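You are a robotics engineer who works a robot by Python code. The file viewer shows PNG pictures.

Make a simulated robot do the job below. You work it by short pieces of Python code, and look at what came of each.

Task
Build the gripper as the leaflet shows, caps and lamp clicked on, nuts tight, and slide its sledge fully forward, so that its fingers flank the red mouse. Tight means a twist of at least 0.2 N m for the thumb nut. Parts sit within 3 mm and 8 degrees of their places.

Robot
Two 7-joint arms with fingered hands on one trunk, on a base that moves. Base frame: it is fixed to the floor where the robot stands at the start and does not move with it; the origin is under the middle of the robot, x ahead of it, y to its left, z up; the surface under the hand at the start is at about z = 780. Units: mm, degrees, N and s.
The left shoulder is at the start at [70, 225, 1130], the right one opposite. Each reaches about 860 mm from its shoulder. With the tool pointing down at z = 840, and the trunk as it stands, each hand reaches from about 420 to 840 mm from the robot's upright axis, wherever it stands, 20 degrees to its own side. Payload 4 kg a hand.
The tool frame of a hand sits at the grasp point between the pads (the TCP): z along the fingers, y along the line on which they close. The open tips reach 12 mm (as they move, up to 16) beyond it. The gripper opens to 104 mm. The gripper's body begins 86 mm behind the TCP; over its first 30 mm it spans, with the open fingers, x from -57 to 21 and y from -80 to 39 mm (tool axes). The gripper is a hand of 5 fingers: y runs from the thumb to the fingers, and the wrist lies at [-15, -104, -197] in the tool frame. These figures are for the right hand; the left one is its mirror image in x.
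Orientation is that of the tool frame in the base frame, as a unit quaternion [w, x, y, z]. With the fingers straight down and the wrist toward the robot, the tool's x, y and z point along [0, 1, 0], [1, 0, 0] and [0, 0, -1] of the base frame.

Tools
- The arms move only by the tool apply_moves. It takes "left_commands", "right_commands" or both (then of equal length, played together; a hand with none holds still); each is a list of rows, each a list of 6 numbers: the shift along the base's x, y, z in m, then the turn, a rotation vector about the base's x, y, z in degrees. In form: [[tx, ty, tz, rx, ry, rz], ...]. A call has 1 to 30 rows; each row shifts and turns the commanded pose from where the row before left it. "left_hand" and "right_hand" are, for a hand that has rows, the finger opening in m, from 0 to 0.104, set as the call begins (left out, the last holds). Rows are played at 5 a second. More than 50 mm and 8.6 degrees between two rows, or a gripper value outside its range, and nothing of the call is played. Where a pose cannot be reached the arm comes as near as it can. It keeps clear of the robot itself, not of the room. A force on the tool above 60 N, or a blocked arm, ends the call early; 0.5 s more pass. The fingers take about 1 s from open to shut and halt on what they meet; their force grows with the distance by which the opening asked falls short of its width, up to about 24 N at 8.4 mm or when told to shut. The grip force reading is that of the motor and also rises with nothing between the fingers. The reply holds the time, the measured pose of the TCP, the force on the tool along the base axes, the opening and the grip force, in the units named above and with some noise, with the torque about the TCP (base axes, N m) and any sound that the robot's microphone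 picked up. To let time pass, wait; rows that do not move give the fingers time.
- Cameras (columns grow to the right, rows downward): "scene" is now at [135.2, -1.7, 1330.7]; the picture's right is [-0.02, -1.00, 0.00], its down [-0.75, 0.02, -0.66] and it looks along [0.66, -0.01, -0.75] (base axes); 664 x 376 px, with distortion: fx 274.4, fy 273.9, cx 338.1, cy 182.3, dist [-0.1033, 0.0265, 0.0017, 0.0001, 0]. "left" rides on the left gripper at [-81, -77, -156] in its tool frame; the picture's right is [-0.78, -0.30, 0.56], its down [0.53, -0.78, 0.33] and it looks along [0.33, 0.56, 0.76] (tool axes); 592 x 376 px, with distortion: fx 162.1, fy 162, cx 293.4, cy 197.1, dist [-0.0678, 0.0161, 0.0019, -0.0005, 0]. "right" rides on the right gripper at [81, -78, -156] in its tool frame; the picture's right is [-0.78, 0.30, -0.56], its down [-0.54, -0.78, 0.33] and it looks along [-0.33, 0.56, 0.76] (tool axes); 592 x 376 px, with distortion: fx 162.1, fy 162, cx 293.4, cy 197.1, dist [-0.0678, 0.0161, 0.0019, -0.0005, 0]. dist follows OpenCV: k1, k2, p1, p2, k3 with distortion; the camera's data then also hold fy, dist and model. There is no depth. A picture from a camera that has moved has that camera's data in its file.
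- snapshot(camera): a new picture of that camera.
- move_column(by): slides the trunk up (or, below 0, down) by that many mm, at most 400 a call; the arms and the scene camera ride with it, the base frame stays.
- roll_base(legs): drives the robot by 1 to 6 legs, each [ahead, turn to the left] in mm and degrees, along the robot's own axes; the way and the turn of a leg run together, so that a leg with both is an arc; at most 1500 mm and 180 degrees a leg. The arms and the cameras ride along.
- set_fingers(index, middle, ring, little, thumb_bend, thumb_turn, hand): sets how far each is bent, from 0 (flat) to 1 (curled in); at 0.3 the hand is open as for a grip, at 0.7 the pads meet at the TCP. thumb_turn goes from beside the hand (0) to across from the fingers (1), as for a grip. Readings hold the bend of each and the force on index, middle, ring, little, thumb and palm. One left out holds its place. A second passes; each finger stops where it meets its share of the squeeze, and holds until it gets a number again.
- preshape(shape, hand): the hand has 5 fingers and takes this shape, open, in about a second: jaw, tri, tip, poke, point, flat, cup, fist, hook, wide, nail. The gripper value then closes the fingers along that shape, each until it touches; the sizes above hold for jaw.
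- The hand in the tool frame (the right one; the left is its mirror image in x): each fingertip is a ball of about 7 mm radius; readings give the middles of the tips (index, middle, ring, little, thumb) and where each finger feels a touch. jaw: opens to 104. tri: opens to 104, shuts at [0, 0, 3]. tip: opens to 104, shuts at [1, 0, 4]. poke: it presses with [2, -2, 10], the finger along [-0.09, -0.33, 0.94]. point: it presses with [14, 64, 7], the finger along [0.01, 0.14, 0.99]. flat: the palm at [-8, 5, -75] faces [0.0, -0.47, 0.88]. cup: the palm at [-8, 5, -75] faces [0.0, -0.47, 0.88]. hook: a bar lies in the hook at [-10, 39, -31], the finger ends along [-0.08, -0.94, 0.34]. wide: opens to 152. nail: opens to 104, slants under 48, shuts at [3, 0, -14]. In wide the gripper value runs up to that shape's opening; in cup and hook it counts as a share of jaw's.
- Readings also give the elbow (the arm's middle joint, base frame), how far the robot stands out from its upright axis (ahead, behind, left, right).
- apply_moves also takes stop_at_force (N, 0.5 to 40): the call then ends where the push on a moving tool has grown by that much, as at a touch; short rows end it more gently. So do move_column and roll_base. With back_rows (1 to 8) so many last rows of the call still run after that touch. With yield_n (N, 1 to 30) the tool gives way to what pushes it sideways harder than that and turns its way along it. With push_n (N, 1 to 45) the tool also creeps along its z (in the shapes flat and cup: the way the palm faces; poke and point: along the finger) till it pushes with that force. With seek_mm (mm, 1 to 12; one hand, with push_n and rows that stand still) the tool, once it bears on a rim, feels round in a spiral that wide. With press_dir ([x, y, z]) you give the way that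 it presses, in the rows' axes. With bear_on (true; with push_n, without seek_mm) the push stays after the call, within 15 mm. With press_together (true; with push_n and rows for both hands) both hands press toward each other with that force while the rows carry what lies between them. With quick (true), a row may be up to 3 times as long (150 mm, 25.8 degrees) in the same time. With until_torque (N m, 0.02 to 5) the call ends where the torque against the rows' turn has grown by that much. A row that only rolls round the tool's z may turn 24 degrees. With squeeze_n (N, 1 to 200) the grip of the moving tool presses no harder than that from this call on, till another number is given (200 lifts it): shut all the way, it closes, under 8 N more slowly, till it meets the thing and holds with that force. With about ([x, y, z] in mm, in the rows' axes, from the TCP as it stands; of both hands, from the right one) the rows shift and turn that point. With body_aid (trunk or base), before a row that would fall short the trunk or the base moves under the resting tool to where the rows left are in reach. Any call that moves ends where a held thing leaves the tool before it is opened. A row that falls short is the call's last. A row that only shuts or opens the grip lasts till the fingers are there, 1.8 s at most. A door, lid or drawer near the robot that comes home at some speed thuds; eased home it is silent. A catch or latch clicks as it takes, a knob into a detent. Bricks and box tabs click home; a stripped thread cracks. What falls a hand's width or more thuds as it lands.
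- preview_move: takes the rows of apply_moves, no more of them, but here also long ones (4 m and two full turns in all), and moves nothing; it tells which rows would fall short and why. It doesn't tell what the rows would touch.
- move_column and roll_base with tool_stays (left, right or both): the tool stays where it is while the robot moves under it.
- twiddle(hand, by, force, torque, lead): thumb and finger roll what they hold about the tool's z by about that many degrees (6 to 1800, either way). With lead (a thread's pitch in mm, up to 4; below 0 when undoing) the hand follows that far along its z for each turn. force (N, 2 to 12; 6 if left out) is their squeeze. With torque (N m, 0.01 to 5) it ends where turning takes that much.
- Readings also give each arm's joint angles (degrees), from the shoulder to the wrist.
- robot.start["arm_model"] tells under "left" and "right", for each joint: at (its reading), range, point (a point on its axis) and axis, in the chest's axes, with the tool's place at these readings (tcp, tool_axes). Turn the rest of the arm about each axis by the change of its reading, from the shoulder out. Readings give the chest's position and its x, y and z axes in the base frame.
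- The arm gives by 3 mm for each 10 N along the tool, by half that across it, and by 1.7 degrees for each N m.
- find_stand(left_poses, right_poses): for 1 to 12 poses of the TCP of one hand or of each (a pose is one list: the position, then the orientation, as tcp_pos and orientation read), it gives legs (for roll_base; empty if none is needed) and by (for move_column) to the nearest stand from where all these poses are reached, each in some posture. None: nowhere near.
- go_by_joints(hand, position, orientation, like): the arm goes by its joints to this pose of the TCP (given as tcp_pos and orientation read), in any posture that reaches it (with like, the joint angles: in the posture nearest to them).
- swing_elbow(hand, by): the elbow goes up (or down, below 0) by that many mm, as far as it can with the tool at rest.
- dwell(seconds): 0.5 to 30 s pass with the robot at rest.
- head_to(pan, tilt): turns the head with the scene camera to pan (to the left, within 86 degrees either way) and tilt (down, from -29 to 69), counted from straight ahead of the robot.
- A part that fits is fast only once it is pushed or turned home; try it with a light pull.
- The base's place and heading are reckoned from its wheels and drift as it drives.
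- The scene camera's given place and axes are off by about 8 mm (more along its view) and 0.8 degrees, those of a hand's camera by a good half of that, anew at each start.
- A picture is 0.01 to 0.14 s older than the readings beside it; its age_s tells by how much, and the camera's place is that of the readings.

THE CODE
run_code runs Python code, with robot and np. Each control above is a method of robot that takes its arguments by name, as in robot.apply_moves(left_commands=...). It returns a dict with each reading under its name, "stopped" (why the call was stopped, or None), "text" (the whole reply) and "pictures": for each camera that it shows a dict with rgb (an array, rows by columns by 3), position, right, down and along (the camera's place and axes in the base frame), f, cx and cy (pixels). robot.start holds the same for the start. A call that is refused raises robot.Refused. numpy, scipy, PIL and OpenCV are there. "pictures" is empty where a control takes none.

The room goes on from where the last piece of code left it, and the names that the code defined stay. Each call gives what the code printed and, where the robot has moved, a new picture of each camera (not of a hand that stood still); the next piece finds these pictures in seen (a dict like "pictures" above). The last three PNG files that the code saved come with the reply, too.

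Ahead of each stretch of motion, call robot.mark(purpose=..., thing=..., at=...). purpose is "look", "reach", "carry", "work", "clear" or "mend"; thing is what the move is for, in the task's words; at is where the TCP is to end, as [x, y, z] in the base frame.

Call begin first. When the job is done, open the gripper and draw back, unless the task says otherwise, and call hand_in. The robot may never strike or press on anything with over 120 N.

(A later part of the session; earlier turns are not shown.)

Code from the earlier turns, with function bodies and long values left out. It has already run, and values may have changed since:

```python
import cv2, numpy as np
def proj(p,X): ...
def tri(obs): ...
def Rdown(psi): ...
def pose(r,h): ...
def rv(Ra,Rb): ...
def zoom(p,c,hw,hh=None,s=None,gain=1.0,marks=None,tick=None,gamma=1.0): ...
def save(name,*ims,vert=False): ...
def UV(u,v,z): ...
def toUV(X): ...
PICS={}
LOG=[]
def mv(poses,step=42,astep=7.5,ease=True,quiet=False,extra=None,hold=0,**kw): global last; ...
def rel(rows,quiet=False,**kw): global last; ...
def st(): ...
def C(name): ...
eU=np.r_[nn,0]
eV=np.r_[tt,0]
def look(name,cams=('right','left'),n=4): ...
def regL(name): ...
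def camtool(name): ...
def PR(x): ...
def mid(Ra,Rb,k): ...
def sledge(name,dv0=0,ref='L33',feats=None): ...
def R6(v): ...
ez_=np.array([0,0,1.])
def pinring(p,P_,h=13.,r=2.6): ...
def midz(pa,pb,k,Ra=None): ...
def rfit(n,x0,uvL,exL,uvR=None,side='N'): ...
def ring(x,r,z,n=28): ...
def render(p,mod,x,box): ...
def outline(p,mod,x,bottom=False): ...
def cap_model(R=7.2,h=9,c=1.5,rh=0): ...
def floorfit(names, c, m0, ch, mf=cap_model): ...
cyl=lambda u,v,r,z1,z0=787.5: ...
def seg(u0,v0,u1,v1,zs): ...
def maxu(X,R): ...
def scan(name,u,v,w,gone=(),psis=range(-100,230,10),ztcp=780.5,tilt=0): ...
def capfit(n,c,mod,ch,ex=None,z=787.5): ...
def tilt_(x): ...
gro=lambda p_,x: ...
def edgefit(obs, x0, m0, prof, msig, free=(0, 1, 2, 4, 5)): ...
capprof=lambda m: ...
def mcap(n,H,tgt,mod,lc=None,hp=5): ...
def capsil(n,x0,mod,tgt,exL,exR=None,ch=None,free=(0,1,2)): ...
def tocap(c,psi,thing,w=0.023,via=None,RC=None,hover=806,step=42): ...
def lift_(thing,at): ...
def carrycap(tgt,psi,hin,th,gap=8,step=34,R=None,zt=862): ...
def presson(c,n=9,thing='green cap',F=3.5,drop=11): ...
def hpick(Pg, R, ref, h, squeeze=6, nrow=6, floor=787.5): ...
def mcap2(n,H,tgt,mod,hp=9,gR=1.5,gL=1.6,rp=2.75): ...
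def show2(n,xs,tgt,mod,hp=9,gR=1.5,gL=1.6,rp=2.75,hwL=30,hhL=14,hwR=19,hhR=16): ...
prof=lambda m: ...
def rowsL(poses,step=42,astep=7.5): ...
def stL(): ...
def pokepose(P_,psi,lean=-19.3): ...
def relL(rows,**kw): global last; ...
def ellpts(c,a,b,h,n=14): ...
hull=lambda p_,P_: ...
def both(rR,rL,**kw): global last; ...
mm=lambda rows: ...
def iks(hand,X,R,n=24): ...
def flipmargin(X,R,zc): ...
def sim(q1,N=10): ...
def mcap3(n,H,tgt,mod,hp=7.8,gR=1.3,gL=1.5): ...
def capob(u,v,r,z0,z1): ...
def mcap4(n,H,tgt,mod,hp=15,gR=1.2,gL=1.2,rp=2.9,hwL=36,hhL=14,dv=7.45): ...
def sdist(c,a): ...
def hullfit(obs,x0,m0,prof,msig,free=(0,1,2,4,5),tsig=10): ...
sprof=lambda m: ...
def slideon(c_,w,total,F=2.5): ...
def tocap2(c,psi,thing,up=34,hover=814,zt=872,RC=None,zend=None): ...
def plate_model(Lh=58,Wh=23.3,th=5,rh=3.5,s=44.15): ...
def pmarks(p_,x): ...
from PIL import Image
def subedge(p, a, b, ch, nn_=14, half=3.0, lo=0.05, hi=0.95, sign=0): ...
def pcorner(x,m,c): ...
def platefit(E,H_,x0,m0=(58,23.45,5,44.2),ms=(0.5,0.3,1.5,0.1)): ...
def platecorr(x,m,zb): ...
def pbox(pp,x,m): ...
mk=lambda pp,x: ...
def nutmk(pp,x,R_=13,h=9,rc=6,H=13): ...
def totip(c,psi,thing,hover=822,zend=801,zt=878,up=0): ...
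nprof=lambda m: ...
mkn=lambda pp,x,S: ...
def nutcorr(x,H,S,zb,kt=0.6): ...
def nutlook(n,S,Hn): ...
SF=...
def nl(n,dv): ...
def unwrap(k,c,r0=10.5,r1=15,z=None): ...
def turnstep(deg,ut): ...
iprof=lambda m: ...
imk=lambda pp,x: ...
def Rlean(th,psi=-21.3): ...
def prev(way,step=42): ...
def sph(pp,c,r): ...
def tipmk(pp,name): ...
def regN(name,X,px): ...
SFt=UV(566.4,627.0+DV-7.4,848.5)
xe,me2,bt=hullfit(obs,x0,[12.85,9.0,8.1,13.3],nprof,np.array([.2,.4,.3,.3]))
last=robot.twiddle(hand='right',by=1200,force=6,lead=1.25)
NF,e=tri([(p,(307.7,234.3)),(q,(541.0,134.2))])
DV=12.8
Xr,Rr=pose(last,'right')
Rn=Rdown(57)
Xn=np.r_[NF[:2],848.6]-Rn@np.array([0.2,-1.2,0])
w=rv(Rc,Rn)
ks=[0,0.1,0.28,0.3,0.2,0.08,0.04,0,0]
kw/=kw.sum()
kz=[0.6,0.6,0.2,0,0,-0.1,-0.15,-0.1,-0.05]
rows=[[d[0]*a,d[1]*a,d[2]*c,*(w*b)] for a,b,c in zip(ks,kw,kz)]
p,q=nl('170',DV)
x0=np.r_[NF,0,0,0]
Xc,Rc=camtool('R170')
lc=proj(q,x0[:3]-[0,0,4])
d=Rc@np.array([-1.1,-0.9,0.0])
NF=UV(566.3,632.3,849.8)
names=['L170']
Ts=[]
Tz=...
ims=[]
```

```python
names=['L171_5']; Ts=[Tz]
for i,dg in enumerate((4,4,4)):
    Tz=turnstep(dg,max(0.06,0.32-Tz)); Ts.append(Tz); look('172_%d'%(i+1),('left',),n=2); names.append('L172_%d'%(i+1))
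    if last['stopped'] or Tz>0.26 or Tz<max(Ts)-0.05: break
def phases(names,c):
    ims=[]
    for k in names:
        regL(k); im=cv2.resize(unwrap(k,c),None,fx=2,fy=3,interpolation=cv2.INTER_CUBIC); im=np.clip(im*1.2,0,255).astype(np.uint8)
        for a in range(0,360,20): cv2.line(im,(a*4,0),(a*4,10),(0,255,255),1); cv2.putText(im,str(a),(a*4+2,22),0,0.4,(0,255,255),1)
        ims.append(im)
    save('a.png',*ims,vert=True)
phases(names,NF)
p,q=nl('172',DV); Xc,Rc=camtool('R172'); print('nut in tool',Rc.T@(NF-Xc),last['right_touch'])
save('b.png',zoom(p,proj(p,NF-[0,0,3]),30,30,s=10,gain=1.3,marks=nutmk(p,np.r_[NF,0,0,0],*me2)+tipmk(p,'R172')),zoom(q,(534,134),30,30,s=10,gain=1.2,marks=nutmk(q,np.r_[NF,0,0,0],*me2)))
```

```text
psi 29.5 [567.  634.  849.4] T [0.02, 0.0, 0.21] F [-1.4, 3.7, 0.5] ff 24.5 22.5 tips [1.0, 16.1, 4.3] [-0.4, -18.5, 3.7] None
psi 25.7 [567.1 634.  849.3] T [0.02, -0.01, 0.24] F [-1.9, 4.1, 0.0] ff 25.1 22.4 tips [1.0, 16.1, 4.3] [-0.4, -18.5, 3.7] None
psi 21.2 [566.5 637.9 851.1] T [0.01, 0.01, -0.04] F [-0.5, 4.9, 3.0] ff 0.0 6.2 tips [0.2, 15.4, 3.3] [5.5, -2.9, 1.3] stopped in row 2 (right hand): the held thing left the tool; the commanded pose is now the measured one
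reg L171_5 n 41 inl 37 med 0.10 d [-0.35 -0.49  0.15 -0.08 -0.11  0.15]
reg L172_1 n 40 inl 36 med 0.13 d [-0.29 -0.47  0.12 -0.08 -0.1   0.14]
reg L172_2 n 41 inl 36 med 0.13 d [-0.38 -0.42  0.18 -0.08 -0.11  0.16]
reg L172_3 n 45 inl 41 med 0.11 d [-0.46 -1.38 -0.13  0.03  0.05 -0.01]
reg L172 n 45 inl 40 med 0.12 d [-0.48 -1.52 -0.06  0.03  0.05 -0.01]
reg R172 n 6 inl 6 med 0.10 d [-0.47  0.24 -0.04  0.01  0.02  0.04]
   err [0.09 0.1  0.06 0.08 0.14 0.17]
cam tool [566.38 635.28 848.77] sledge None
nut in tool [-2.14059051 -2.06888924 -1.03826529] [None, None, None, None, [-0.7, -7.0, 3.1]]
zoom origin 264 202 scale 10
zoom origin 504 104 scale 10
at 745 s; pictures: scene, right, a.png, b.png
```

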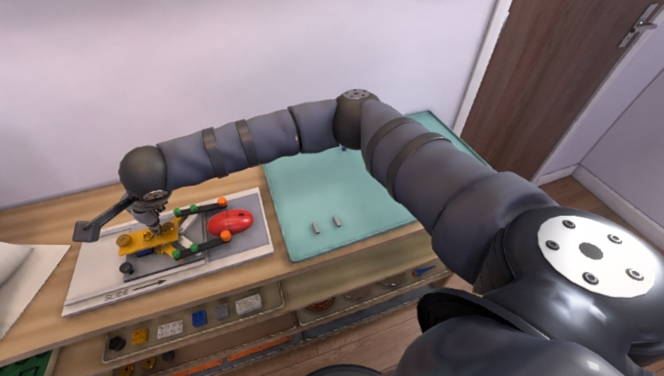

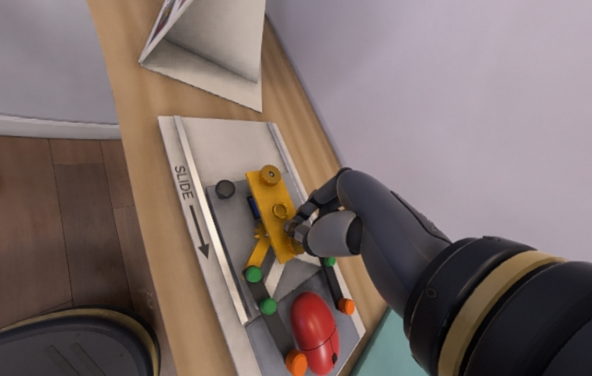

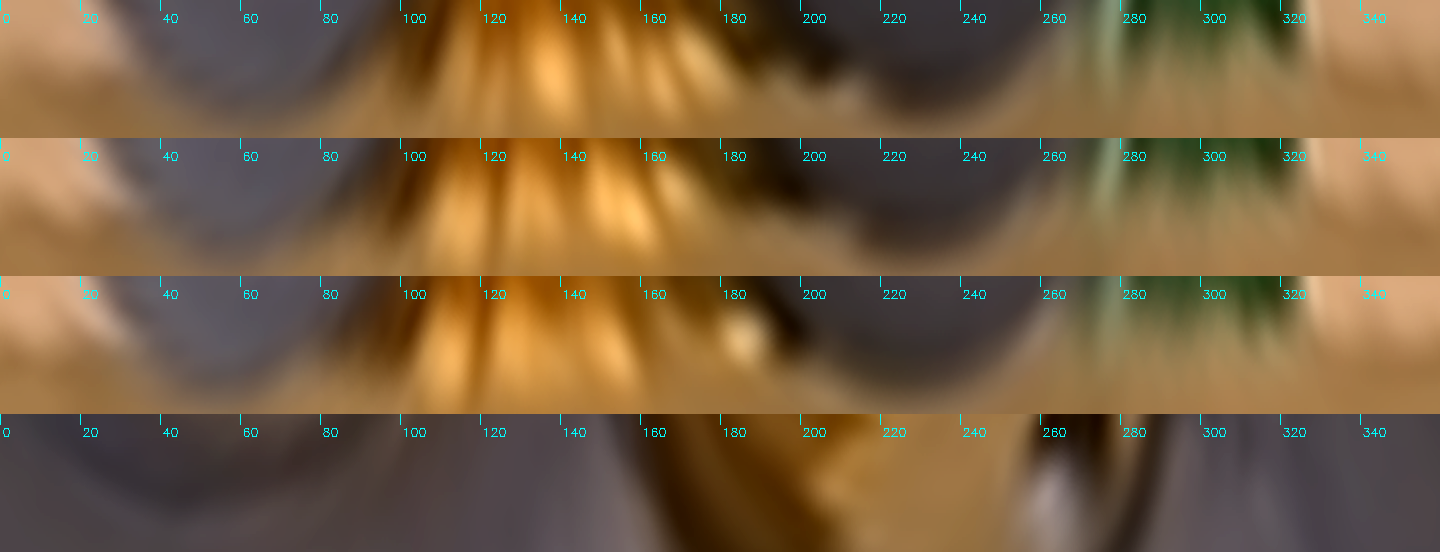

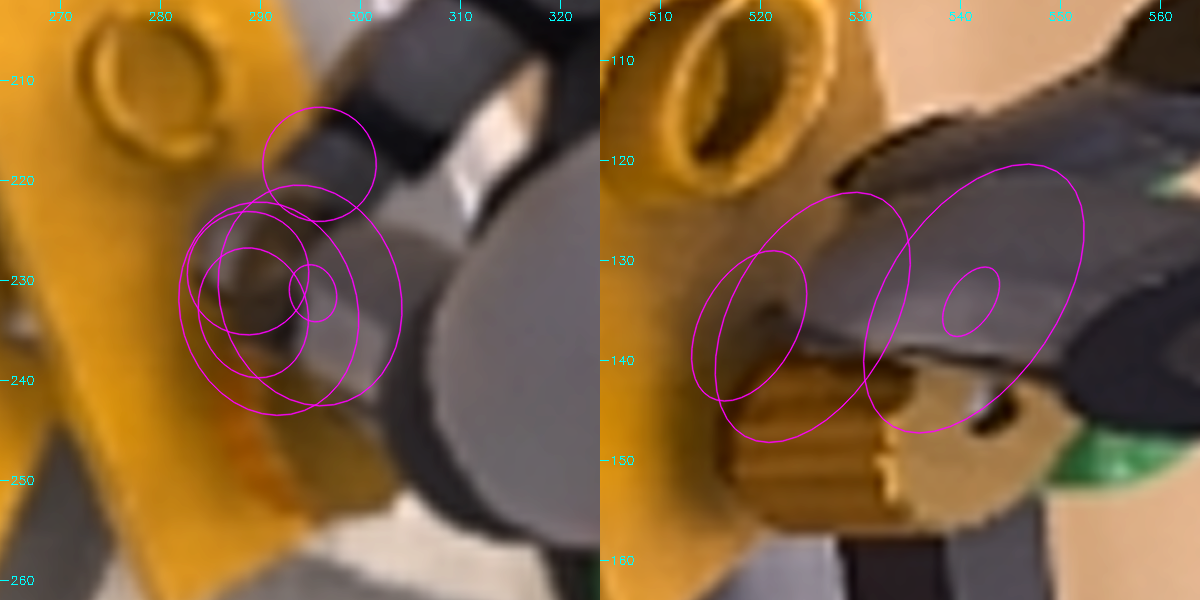

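```python
for dv in (0,3): print(sledge('L172',dv,feats={k:SF[k] for k in ('knobfoot','knob')}))
Image.fromarray(q['rgb'][:290,380:]).resize((848,1160),Image.LANCZOS).save('a.png')
idle=np.array([r['right_ft_torque'] for r in LOG[-120:] if 'right_ft_torque' in r and max(r['right_finger forces'])<0.3]); print(len(idle),idle.mean(0),idle.std(0))
print(LOG[-1]['text'][-300:])
```

```text
knobfoot score 0.98 du 0.23 dv -0.12
   knob score 0.79 du -0.93 dv 0.50
[ 0.23462089 -0.11962582]
   knobfoot score 0.98 du 0.24 dv -0.12
   knob score 0.79 du -0.93 dv 0.50
[ 0.23563382 -0.12302376]
42 [ 0.00095238 -0.00071429  0.00095238] [0.02079486 0.02282364 0.02079486]
ands out: [613.0, 270.0, 601.0, 358.0]
chest position: [193.4, 374.9, 1109.0]
chest axes: [[0.997, -0.0778, 0.0005], [0.0778, 0.997, -0.0013], [-0.0004, 0.0013, 1.0]]
head pan, tilt: [-37.9, 47.9]
stopped in row 2 (right hand): the held thing left the tool; the commanded pose is now the measured one
at 745 s; pictures: a.png
```

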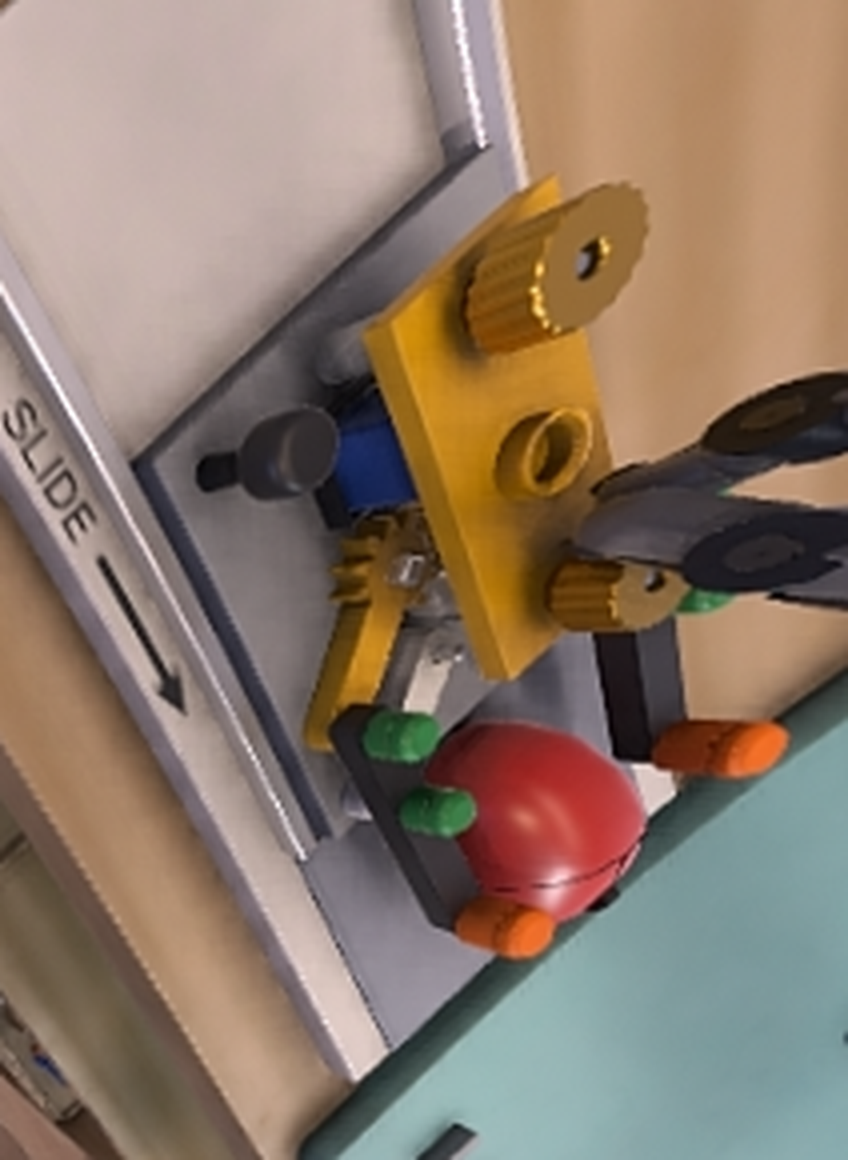

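```python
DV=0.0; NF=UV(566.4,619.5,849.7)
Xc,Rc=camtool('R172'); Xr,Rr=pose(last,'right')
Rn=Rdown(60); Xn=np.r_[NF[:2],848.0]-Rn@np.array([0.2,-1.5,0]); off=Xr-Xc
robot.mark(purpose='mend',thing='thumb nut',at=[float(v) for v in Xn+off*[1,1,0]])
a=Rr@np.array([2.0,2.0,0])
rel([R6(a*0.7+ez_*1.5),R6(a*0.3+ez_*4),R6(ez_*7),R6(ez_*5)])
X0,R0c=pose(last,'right'); Xh=Xn+[0,0,14]
mv([((X0+Xh)/2+[0,0,2],mid(R0c,Rn,0.5)),(Xh,Rn)],right_hand=0.036)
p,q=nl('173',DV)
x0=np.r_[NF,0,0,0]; Xc,Rc=camtool('R173'); print('nut in tool',Rc.T@(x0[:3]-Xc))
save('a.png',zoom(p,proj(p,x0[:3]-[0,0,3]),30,30,s=12,gain=1.3,marks=nutmk(p,x0,*me2)+tipmk(p,'R173')))
lc=proj(q,x0[:3]-[0,0,4])
save('b.png',zoom(q,lc,42,36,s=9,gain=1.2,marks=nutmk(q,x0,*me2)+tipmk(q,'R173')),zoom(q,lc,42,36,s=9,gain=1.2))
```

```text
t 746.1 stop: None | X [759.5 386.  866.4] uv [567.4 635.5] psi 21.2 z [-0.002  0.001] F [0.0, 1.1, -0.6] T [0.0, -0.01, 0.0] w 0.2 g 24.1
   tips [1.2, 6.2, 3.8] [8.4, 1.3, 1.2] ff [0.0, 0.0, 0.0, 0.1, 0.1, 0.1] q [80.9, 16.5, -86.5, 94.1, 51.2, -69.3, 57.1] el [555.0, 44.8, 1060.7]
t 748.0 stop: None | X [753.9 373.3 861.4] uv [566.8 621.7] psi 59.7 z [-0.001  0.004] F [0.0, -1.0, -0.1] T [0.02, 0.0, 0.03] w 35.7 g 0.0
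   tips [-0.4, 25.2, 3.3] [0.4, -26.0, 2.4] ff [0.1, 0.0, 0.0, 0.0, 0.0, 0.0] q [80.0, 21.9, -84.3, 87.7, 80.1, -54.5, 1.3] el [544.6, 13.3, 1054.0]
reg L173 n 45 inl 41 med 0.11 d [-0.47 -1.36 -0.05  0.04  0.04  0.02]
reg R173 n 6 inl 6 med 0.19 d [-1.05 -0.2  -0.59 -0.03  0.06  0.03]
   err [0.24 0.17 0.26 0.09 0.2  0.03]
   knobfoot score 0.99 du 0.25 dv -0.09
cam tool [566.38 622.62 862.13] sledge [ 0.24632258 -0.09328212]
nut in tool [-0.5426644  -3.09194601 12.42757071]
zoom origin 257 204 scale 12
zoom origin 494 109 scale 9
zoom origin 494 109 scale 9
at 748 s; pictures: scene, right, a.png, b.png
```

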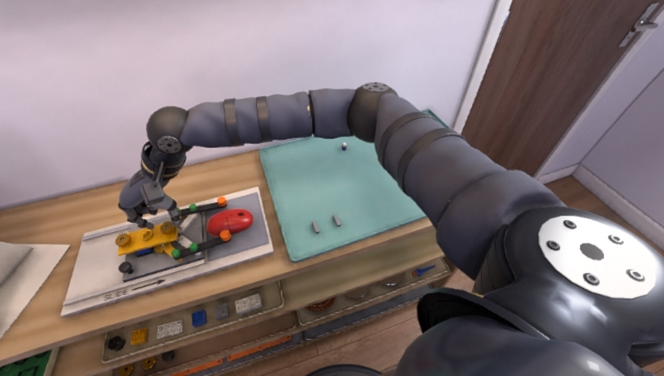

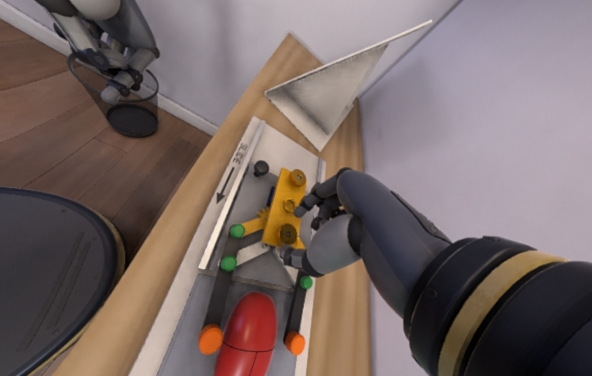

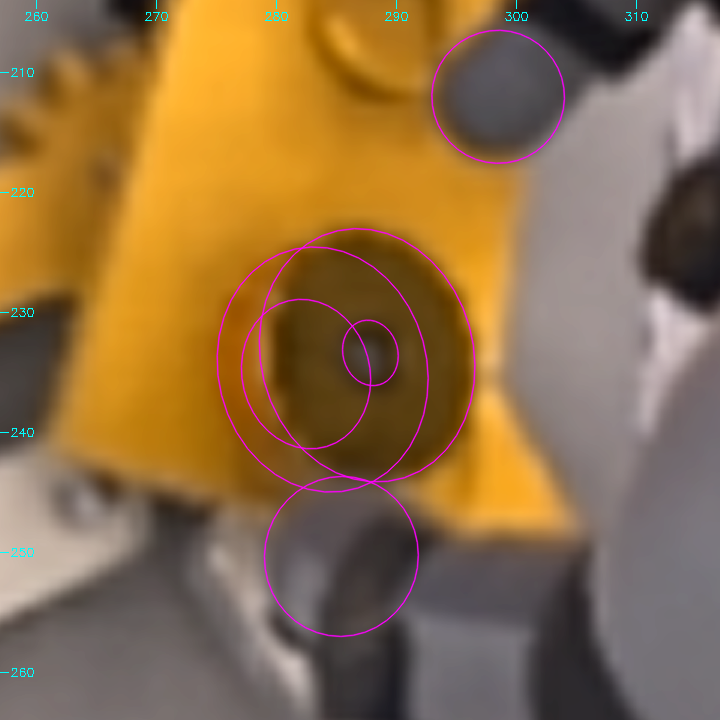

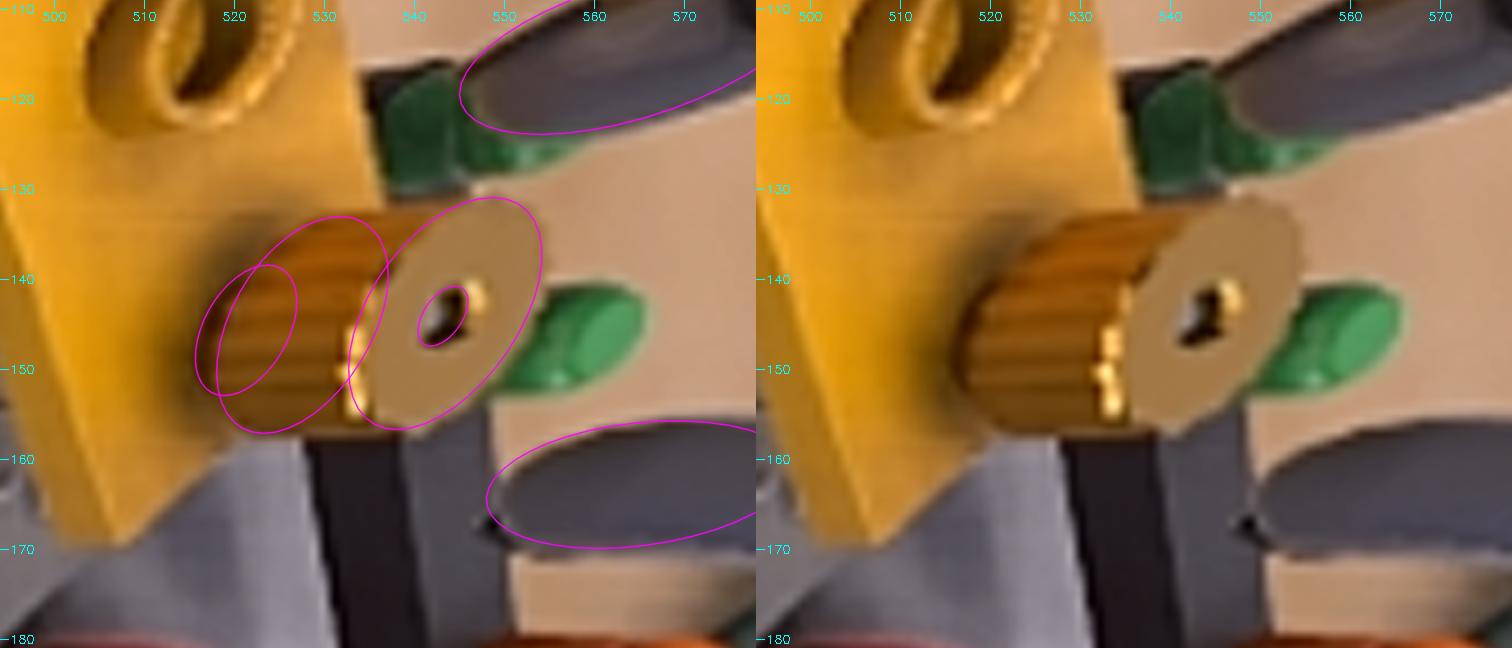

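```python
d=Rc@np.array([-1.1,-1.3,13.9]); dl=d*[1,1,0]; da=d*[0,0,1]
rel([R6(dl*a+da*b) for a,b in ((0.5,0.2),(0.35,0.3),(0.15,0.25),(0,0.17),(0,0.08))]+[[0]*6],stop_at_force=2.5)
p,q=nl('174',DV)
Xc,Rc=camtool('R174'); print('nut in tool',Rc.T@(x0[:3]-Xc))
save('a.png',zoom(p,proj(p,x0[:3]-[0,0,3]),30,30,s=12,gain=1.3,marks=nutmk(p,x0,*me2)+tipmk(p,'R174')),zoom(q,lc,40,40,s=9,gain=1.2,marks=nutmk(q,x0,*me2)+tipmk(q,'R174')))
```

```text
t 749.4 stop: None | X [755.3 372.1 847.1] uv [568.5 621. ] psi 59.5 z [-0.001  0.002] F [0.5, -0.9, 0.3] T [0.0, 0.03, -0.02] w 35.7 g 0.0
   tips [-0.4, 25.2, 3.3] [0.4, -26.0, 2.4] ff [0.1, 0.0, 0.0, 0.0, 0.0, 0.1] q [78.6, 22.0, -84.7, 87.3, 79.0, -53.4, 0.9] el [542.8, 11.2, 1043.8]
reg L174 n 44 inl 41 med 0.11 d [-0.41 -1.31 -0.13  0.03  0.05 -0.  ]
reg R174 n 5 inl 5 med 0.11 d [-0.63 -0.27 -0.19 -0.02  0.03  0.02]
   err [0.13 0.02 0.27 0.11 0.11]
   knobfoot score 0.99 du 0.17 dv -0.10
cam tool [567.22 621.81 846.87] sledge [ 0.17335882 -0.09825489]
nut in tool [ 0.45868141 -2.40935494 -2.82797907]
zoom origin 263 201 scale 12
zoom origin 496 105 scale 9
at 749 s; pictures: scene, right, a.png
```

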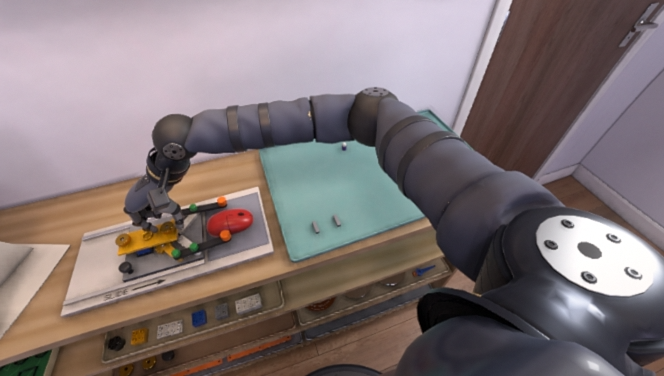

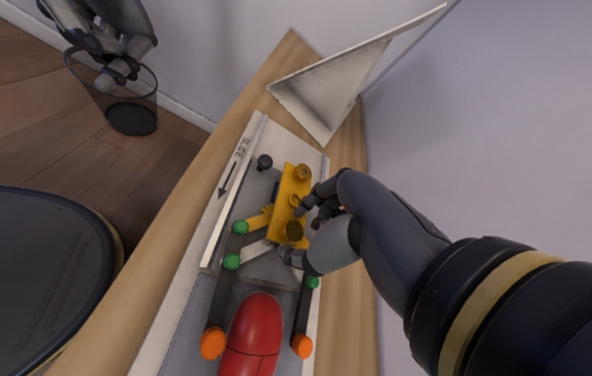

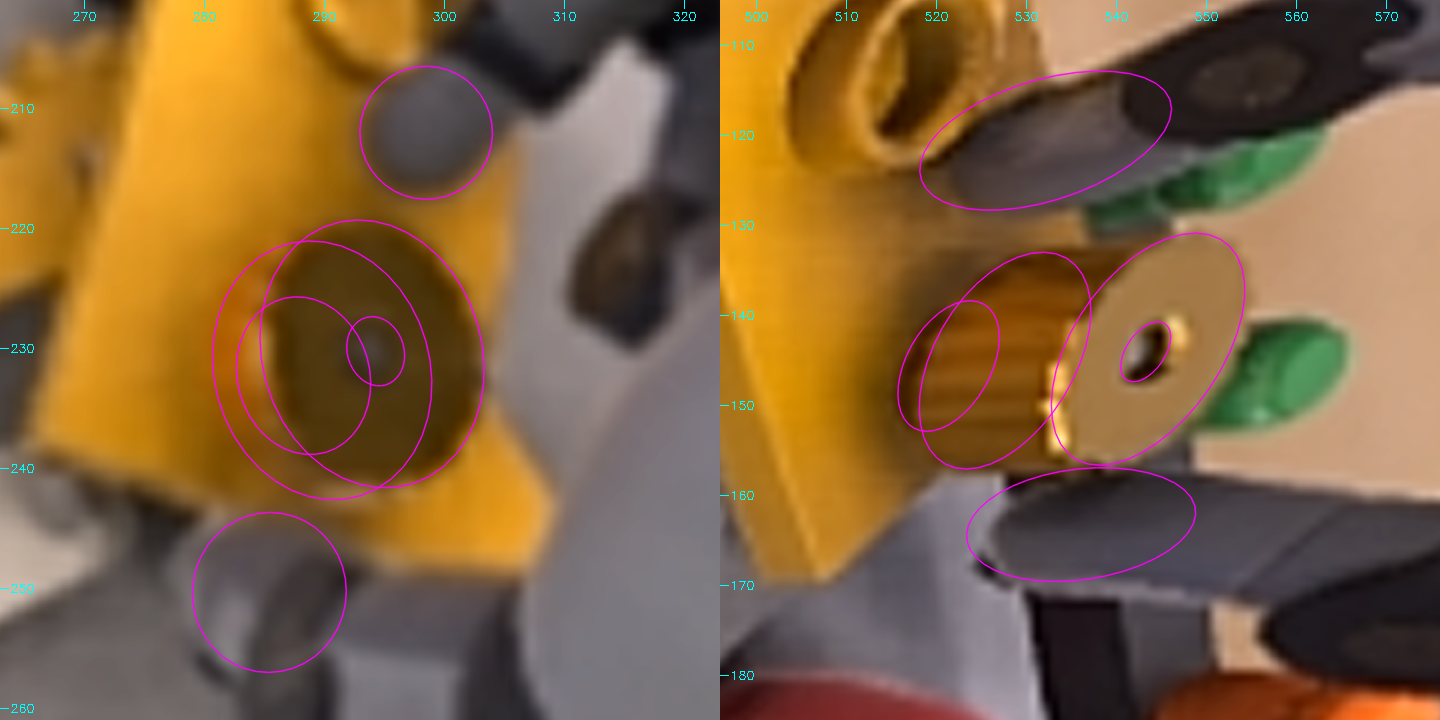

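```python
robot.mark(purpose='work',thing='thumb nut',at=[float(v) for v in pose(last,'right')[0]])
rel([[0]*6]*2,right_hand=0.0,squeeze_n=200)
cen=np.array([0.3,-2.0,3.]); names=['L174']; Tz=0; Ts=[]
for i,dg in enumerate((10,4,4,3)):
    Tz=turnstep(dg,max(0.06,0.32-Tz)); Ts.append(Tz); look('175_%d'%(i+1),('left',),n=2); names.append('L175_%d'%(i+1))
    if last['stopped'] or Tz>0.265 or Tz<max(Ts)-0.05 or np.linalg.norm(last['right_contact_force'][:2])>4.5: break
phases(names,NF)
```

```text
t 751.1 stop: None | X [755.5 372.2 847. ] uv [568.7 621.2] psi 59.9 z [-0.002  0.001] F [0.0, 0.7, 0.2] T [-0.01, 0.01, -0.04] w 18.5 g 24.1
   tips [0.5, 15.1, 3.7] [1.2, -19.9, 3.3] ff [22.4, 0.0, 0.1, 0.0, 22.4, 0.0] q [78.6, 21.9, -84.7, 87.1, 79.4, -53.4, 0.3] el [544.8, 14.8, 1045.6]
   >> right_touch: [[1.3, 12.4, 4.4], -, -, -, [0.4, -14.9, 2.8]]
psi 49.8 [567.4 620.6 847.5] T [0.02, 0.03, 0.06] F [-3.9, 1.2, -0.1] ff 23.2 23.5 tips [0.5, 15.1, 3.7] [-2.3, -19.1, 3.3] None
psi 46.1 [567.6 620.7 847.4] T [0.02, -0.03, 0.14] F [-2.1, 1.9, 0.4] ff 24.1 23.9 tips [0.5, 15.1, 3.7] [-2.3, -19.1, 3.3] None
psi 41.9 [570.1 620.7 847.9] T [0.01, -0.04, 0.16] F [3.6, -0.8, 0.0] ff 23.1 22.8 tips [0.8, 15.3, 3.5] [-1.2, -18.9, 3.4] None
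psi 39.2 [569.9 620.7 847.9] T [0.06, -0.06, 0.18] F [3.0, -0.2, 0.4] ff 23.5 23.6 tips [0.8, 15.3, 3.5] [-2.7, -19.6, 2.2] None
reg L174 n 44 inl 41 med 0.11 d [-0.41 -1.31 -0.13  0.03  0.05 -0.  ]
reg L175_1 n 45 inl 38 med 0.12 d [-0.42 -1.29 -0.17  0.03  0.06 -0.  ]
reg L175_2 n 45 inl 42 med 0.11 d [-0.32 -1.31 -0.2   0.03  0.06 -0.  ]
reg L175_3 n 44 inl 40 med 0.11 d [-2.02  0.94  0.87 -0.03 -0.01  0.02]
reg L175_4 n 45 inl 39 med 0.10 d [-1.8   0.83  0.7  -0.03  0.01  0.01]
at 755 s; pictures: scene, right, a.png
```

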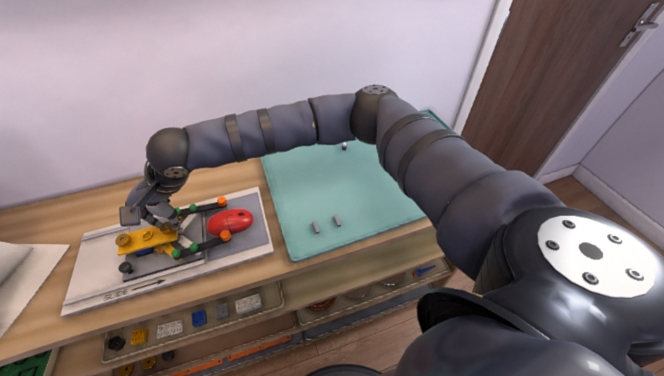

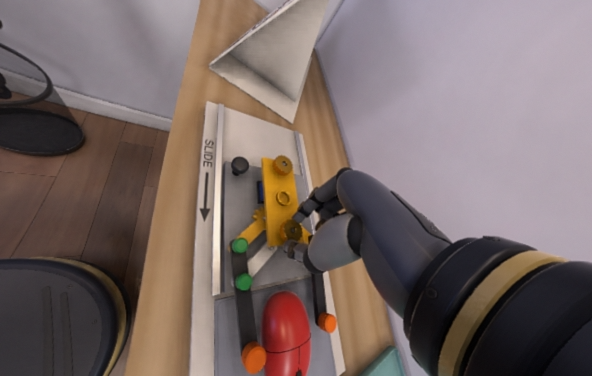

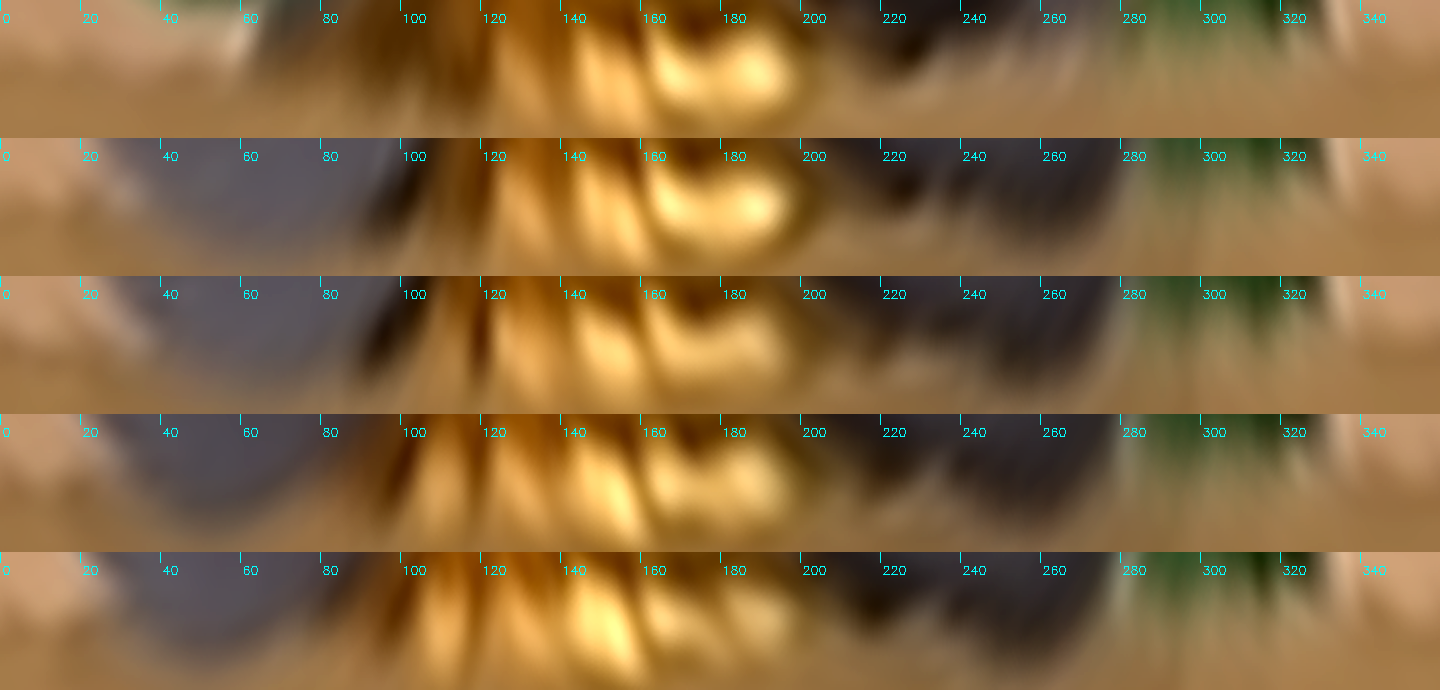

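```python
names=['L175_4']; Ts=[Tz]
for i,dg in enumerate((4,4,4)):
    Tz=turnstep(dg,max(0.06,0.32-Tz)); Ts.append(Tz); look('176_%d'%(i+1),('left',),n=2); names.append('L176_%d'%(i+1))
    if last['stopped'] or Tz>0.255 or Tz<max(Ts)-0.05 or np.linalg.norm(last['right_contact_force'][:2])>4.8: break
phases(names,NF)
p,q=nl('176',DV); Xc,Rc=camtool('R176'); print('nut in tool',Rc.T@(NF-Xc),last['right_touch'])
save('b.png',zoom(p,proj(p,NF-[0,0,3]),30,30,s=10,gain=1.3,marks=nutmk(p,np.r_[NF,0,0,0],*me2)+tipmk(p,'R176')),zoom(q,(537,144),30,30,s=10,gain=1.2,marks=nutmk(q,np.r_[NF,0,0,0],*me2)))
```

```text
psi 35.0 [571.3 618.8 848.9] T [0.03, -0.07, 0.12] F [4.8, -4.0, 0.1] ff 22.3 23.5 tips [0.8, 15.3, 3.5] [-1.0, -18.4, 2.1] None
reg L175_4 n 45 inl 39 med 0.10 d [-1.8   0.83  0.7  -0.03  0.01  0.01]
reg L176_1 n 45 inl 40 med 0.13 d [-1.8   0.81  0.73 -0.02  0.    0.02]
reg L176 n 45 inl 40 med 0.13 d [-1.8   0.81  0.73 -0.02  0.    0.02]
reg R176 n 7 inl 6 med 0.07 d [-0.11  0.12 -0.65  0.    0.01  0.  ]
   err [1.53 0.06 0.04 0.06 0.07 0.12 0.29]
   knobfoot score 0.99 du 0.31 dv -0.14
cam tool [570.44 618.63 848.05] sledge [ 0.30545045 -0.13992056]
nut in tool [ 3.85060778 -1.51707046 -1.64553301] [[0.7, 11.5, 4.0], None, None, None, [0.2, -13.2, 1.7]]
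zoom origin 260 199 scale 10
zoom origin 507 114 scale 10
at 756 s; pictures: scene, right, a.png, b.png
```

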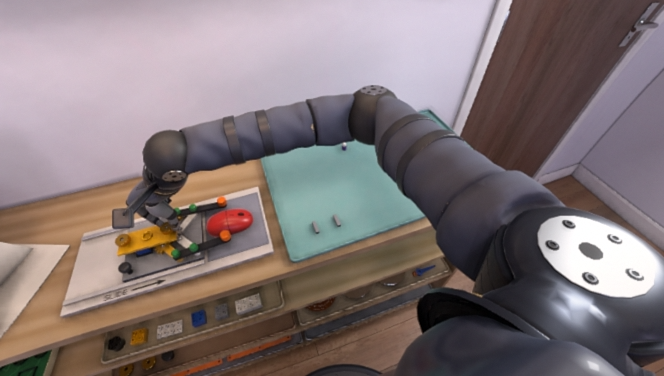

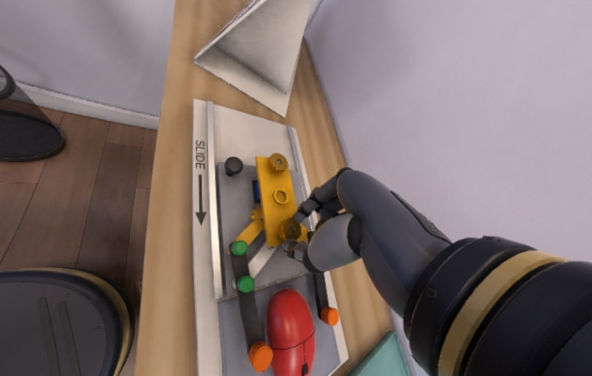

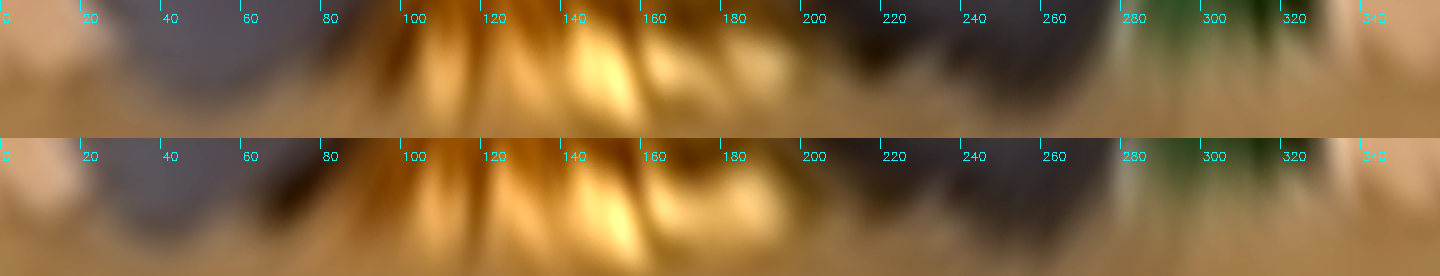

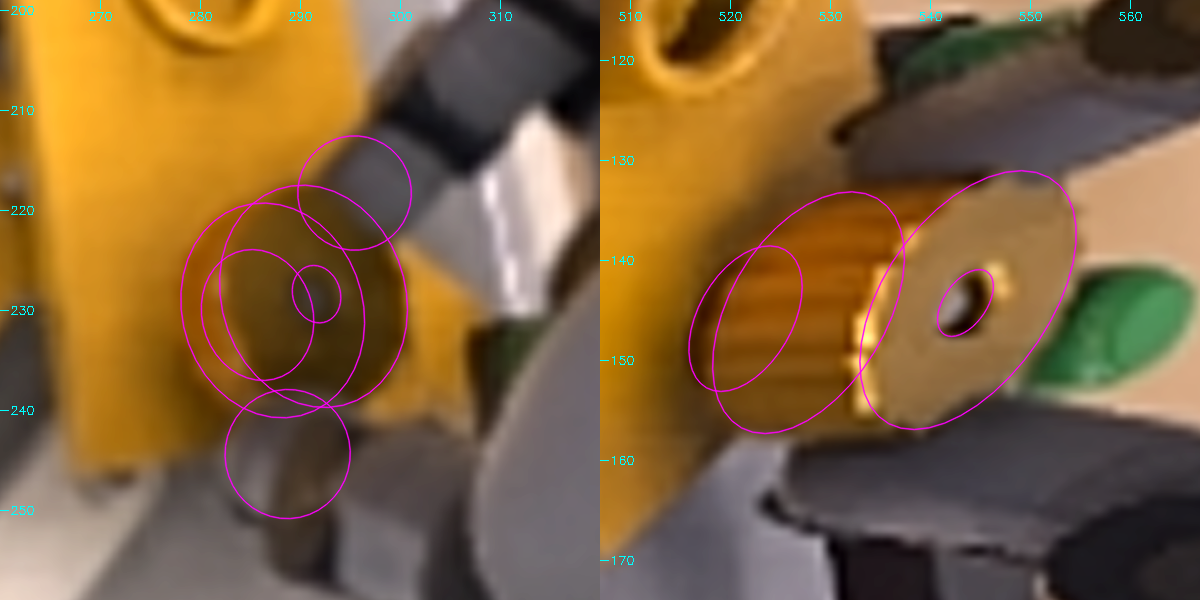

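```python
LP=UV(722,171,800)
res=[]
for k in PICS:
    pp=C(k); dvec=LP-pp['position']
    if dvec@pp['along']<0.55*np.linalg.norm(dvec): continue
    c=proj(pp,LP)
    if 15<c[0]<pp['rgb'].shape[1]-15 and 15<c[1]<361: res.append((round(np.linalg.norm(dvec)),k,round(np.degrees(np.arcsin(-dvec[2]/np.linalg.norm(dvec))))))
res.sort(); print(res[:30])
ks=[r[1] for r in res[:8]]+['R153','R154','R161','R141']
ims=[]
for k in ks:
    pp=C(k); im=zoom(pp,proj(pp,LP),18,18,s=10,gain=1.1); cv2.putText(im,k,(270,345),0,0.7,(0,0,255),2); ims.append(im)
Image.fromarray(np.vstack([np.hstack(ims[i:i+4]) for i in (0,4,8)])).save('a.png')
```

```text
[(132, 'R18', 59), (146, 'R17', 62), (153, 'R14', 58), (156, 'R19', 64), (157, 'R15', 58), (165, 'R16', 59), (177, 'R13', 62), (184, 'R57', 57), (191, 'R56', 58), (220, 'R113', 47), (225, 'R109', 49), (226, 'R112', 48), (240, 'R32', 34), (241, 'R31', 36), (254, 'R33', 38), (256, 'R30', 40), (275, 'R42', 35), (277, 'R41', 35), (301, 'R161', 7), (301, 'R164', 31), (302, 'R77', 31), (303, 'R76', 32), (307, 'R163', 33), (308, 'R27', 27), (310, 'R162', 6), (318, 'R165', 36), (318, 'R89', 29), (325, 'R154', 29), (325, 'R88', 30), (332, 'R7', 29)]
zoom origin 225 261 scale 10
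zoom origin 214 259 scale 10
zoom origin 218 281 scale 10
zoom origin 211 254 scale 10
zoom origin 217 280 scale 10
zoom origin 215 275 scale 10
zoom origin 204 278 scale 10
zoom origin 230 160 scale 10
zoom origin 230 64 scale 10
zoom origin 231 53 scale 10
zoom origin 298 150 scale 10
zoom origin 277 80 scale 10
at 756 s; pictures: a.png
```

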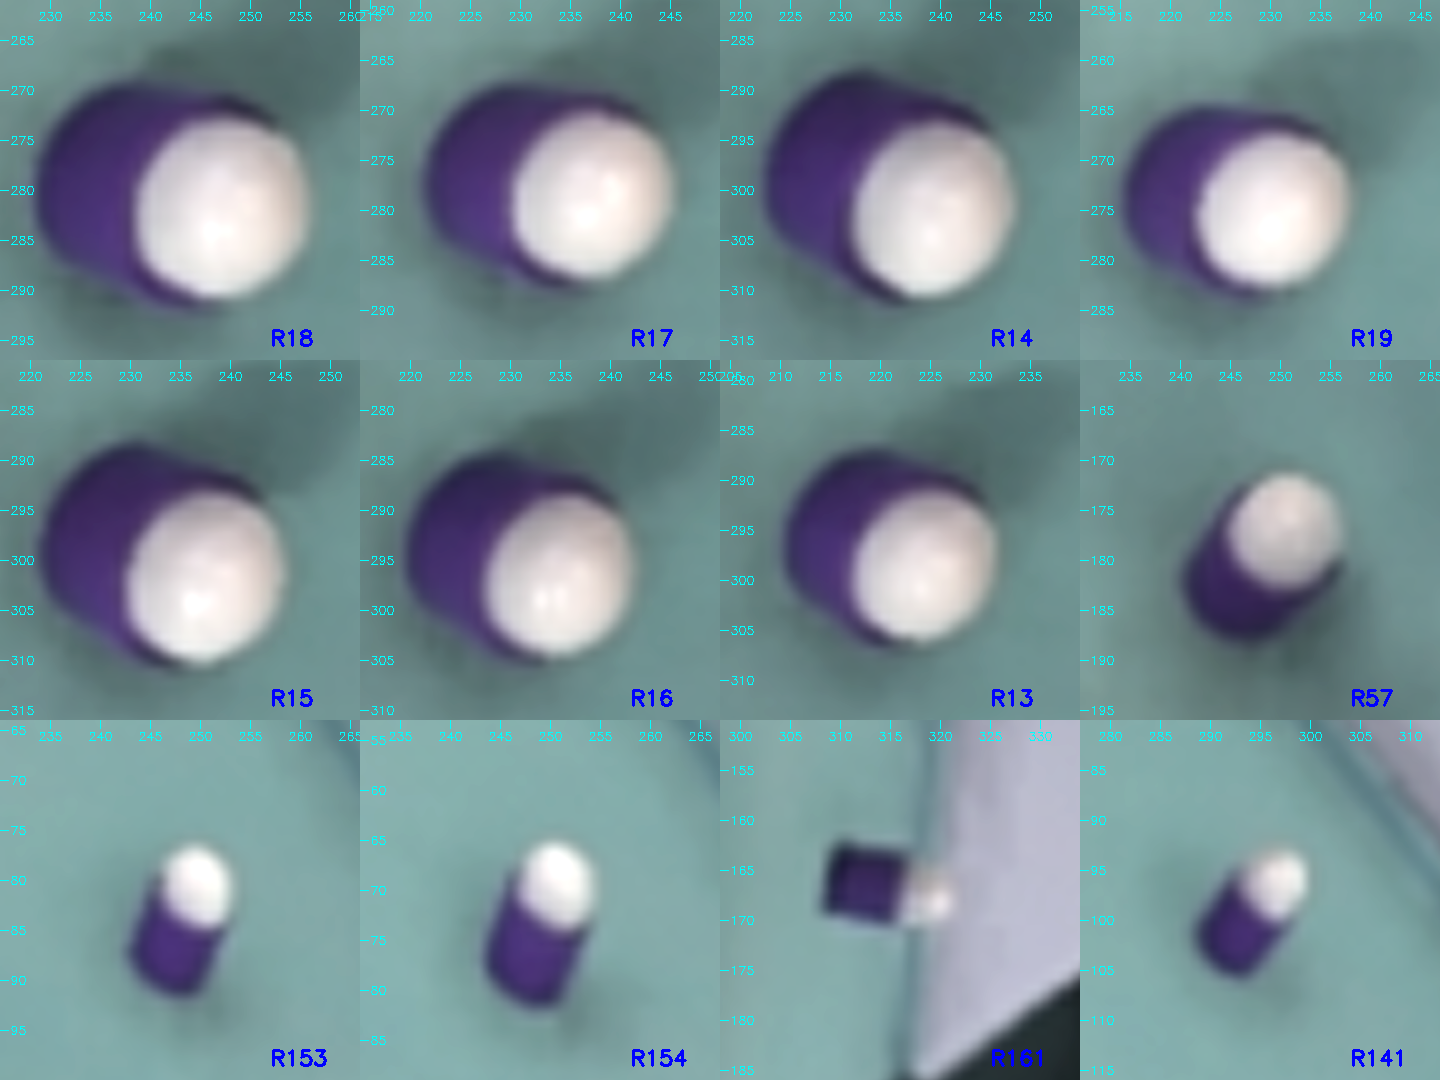

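```python
Bc,e=tri([(C(k),px) for k,px in (('R18',(247.3,281.7)),('R17',(237.6,278.5)),('R57',(250.5,177)),('R153',(249.8,80.5)),('R154',(250.6,69.3)),('R161',(318.7,167.8)),('R141',(296.7,96.4)),('R13',(224.6,298.5)))]); print(toUV(Bc),e)
def lprof(m): 
    R_,h,rb,zb=m; return [(R_,0),(R_,h)]+[(rb*np.cos(a),zb+rb*np.sin(a)) for a in np.radians([-30,0,20,40,60,80])]
def lmk(pp,x,m):
    cl=lambda a:np.vstack([a,a[:1]]); return [cl(proj(pp,ring(x,m[0],z,40))) for z in (0,m[1])]+[sph(pp,x[:3]+PR(x)@[0,0,m[3]],m[2])]
xl=np.r_[Bc[:2],787.5,0,0,0]; ml=[7.1,15,6,Bc[2]-787.5]; print(ml)
ims=[]
for k in ('R18','R17','R57','R13','R153','R154','R161','R162'):
    pp=C(k); im=zoom(pp,proj(pp,LP),18,18,s=10,gain=1.1,marks=lmk(pp,xl,ml)); cv2.putText(im,k,(270,345),0,0.7,(0,0,255),2); ims.append(im)
Image.fromarray(np.vstack([np.hstack(ims[i:i+4]) for i in (0,4)])).save('a.png')
SK=UV(566.4,663.0,840.6); skm=lambda pp,c:[np.vstack([a,a[:1]]) for a in [proj(pp,ring(np.r_[c,0,0,0],r,z,40)) for r,z in ((10.4,0),(7.6,0),(10.4,-5.4))]]
save('b.png',zoom(C('L173'),proj(C('L173'),SK),18,18,s=16,gain=1.1,marks=skm(C('L173'),SK)),zoom(C('R176'),proj(C('R176'),SK),14,14,s=20,gain=1.1,marks=skm(C('R176'),SK)))
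```

```text
[723.92702392 170.9107398  803.53600316] [array([-0.7,  0. ]), array([-1.9,  0.9]), array([ 0.1, -1.5]), array([ 0.3, -0.3]), array([-0.1, -0.6]), array([-0.4,  0.1]), array([-0.3,  0.1]), array([-0.1,  0.4])]
[7.1, 15, 6, np.float64(16.036003163329838)]
zoom origin 225 261 scale 10
zoom origin 214 259 scale 10
zoom origin 230 160 scale 10
zoom origin 204 278 scale 10
zoom origin 230 64 scale 10
zoom origin 231 53 scale 10
zoom origin 298 150 scale 10
zoom origin 300 155 scale 10
zoom origin 500 94 scale 16
zoom origin 267 181 scale 20
at 756 s; pictures: a.png, b.png
```

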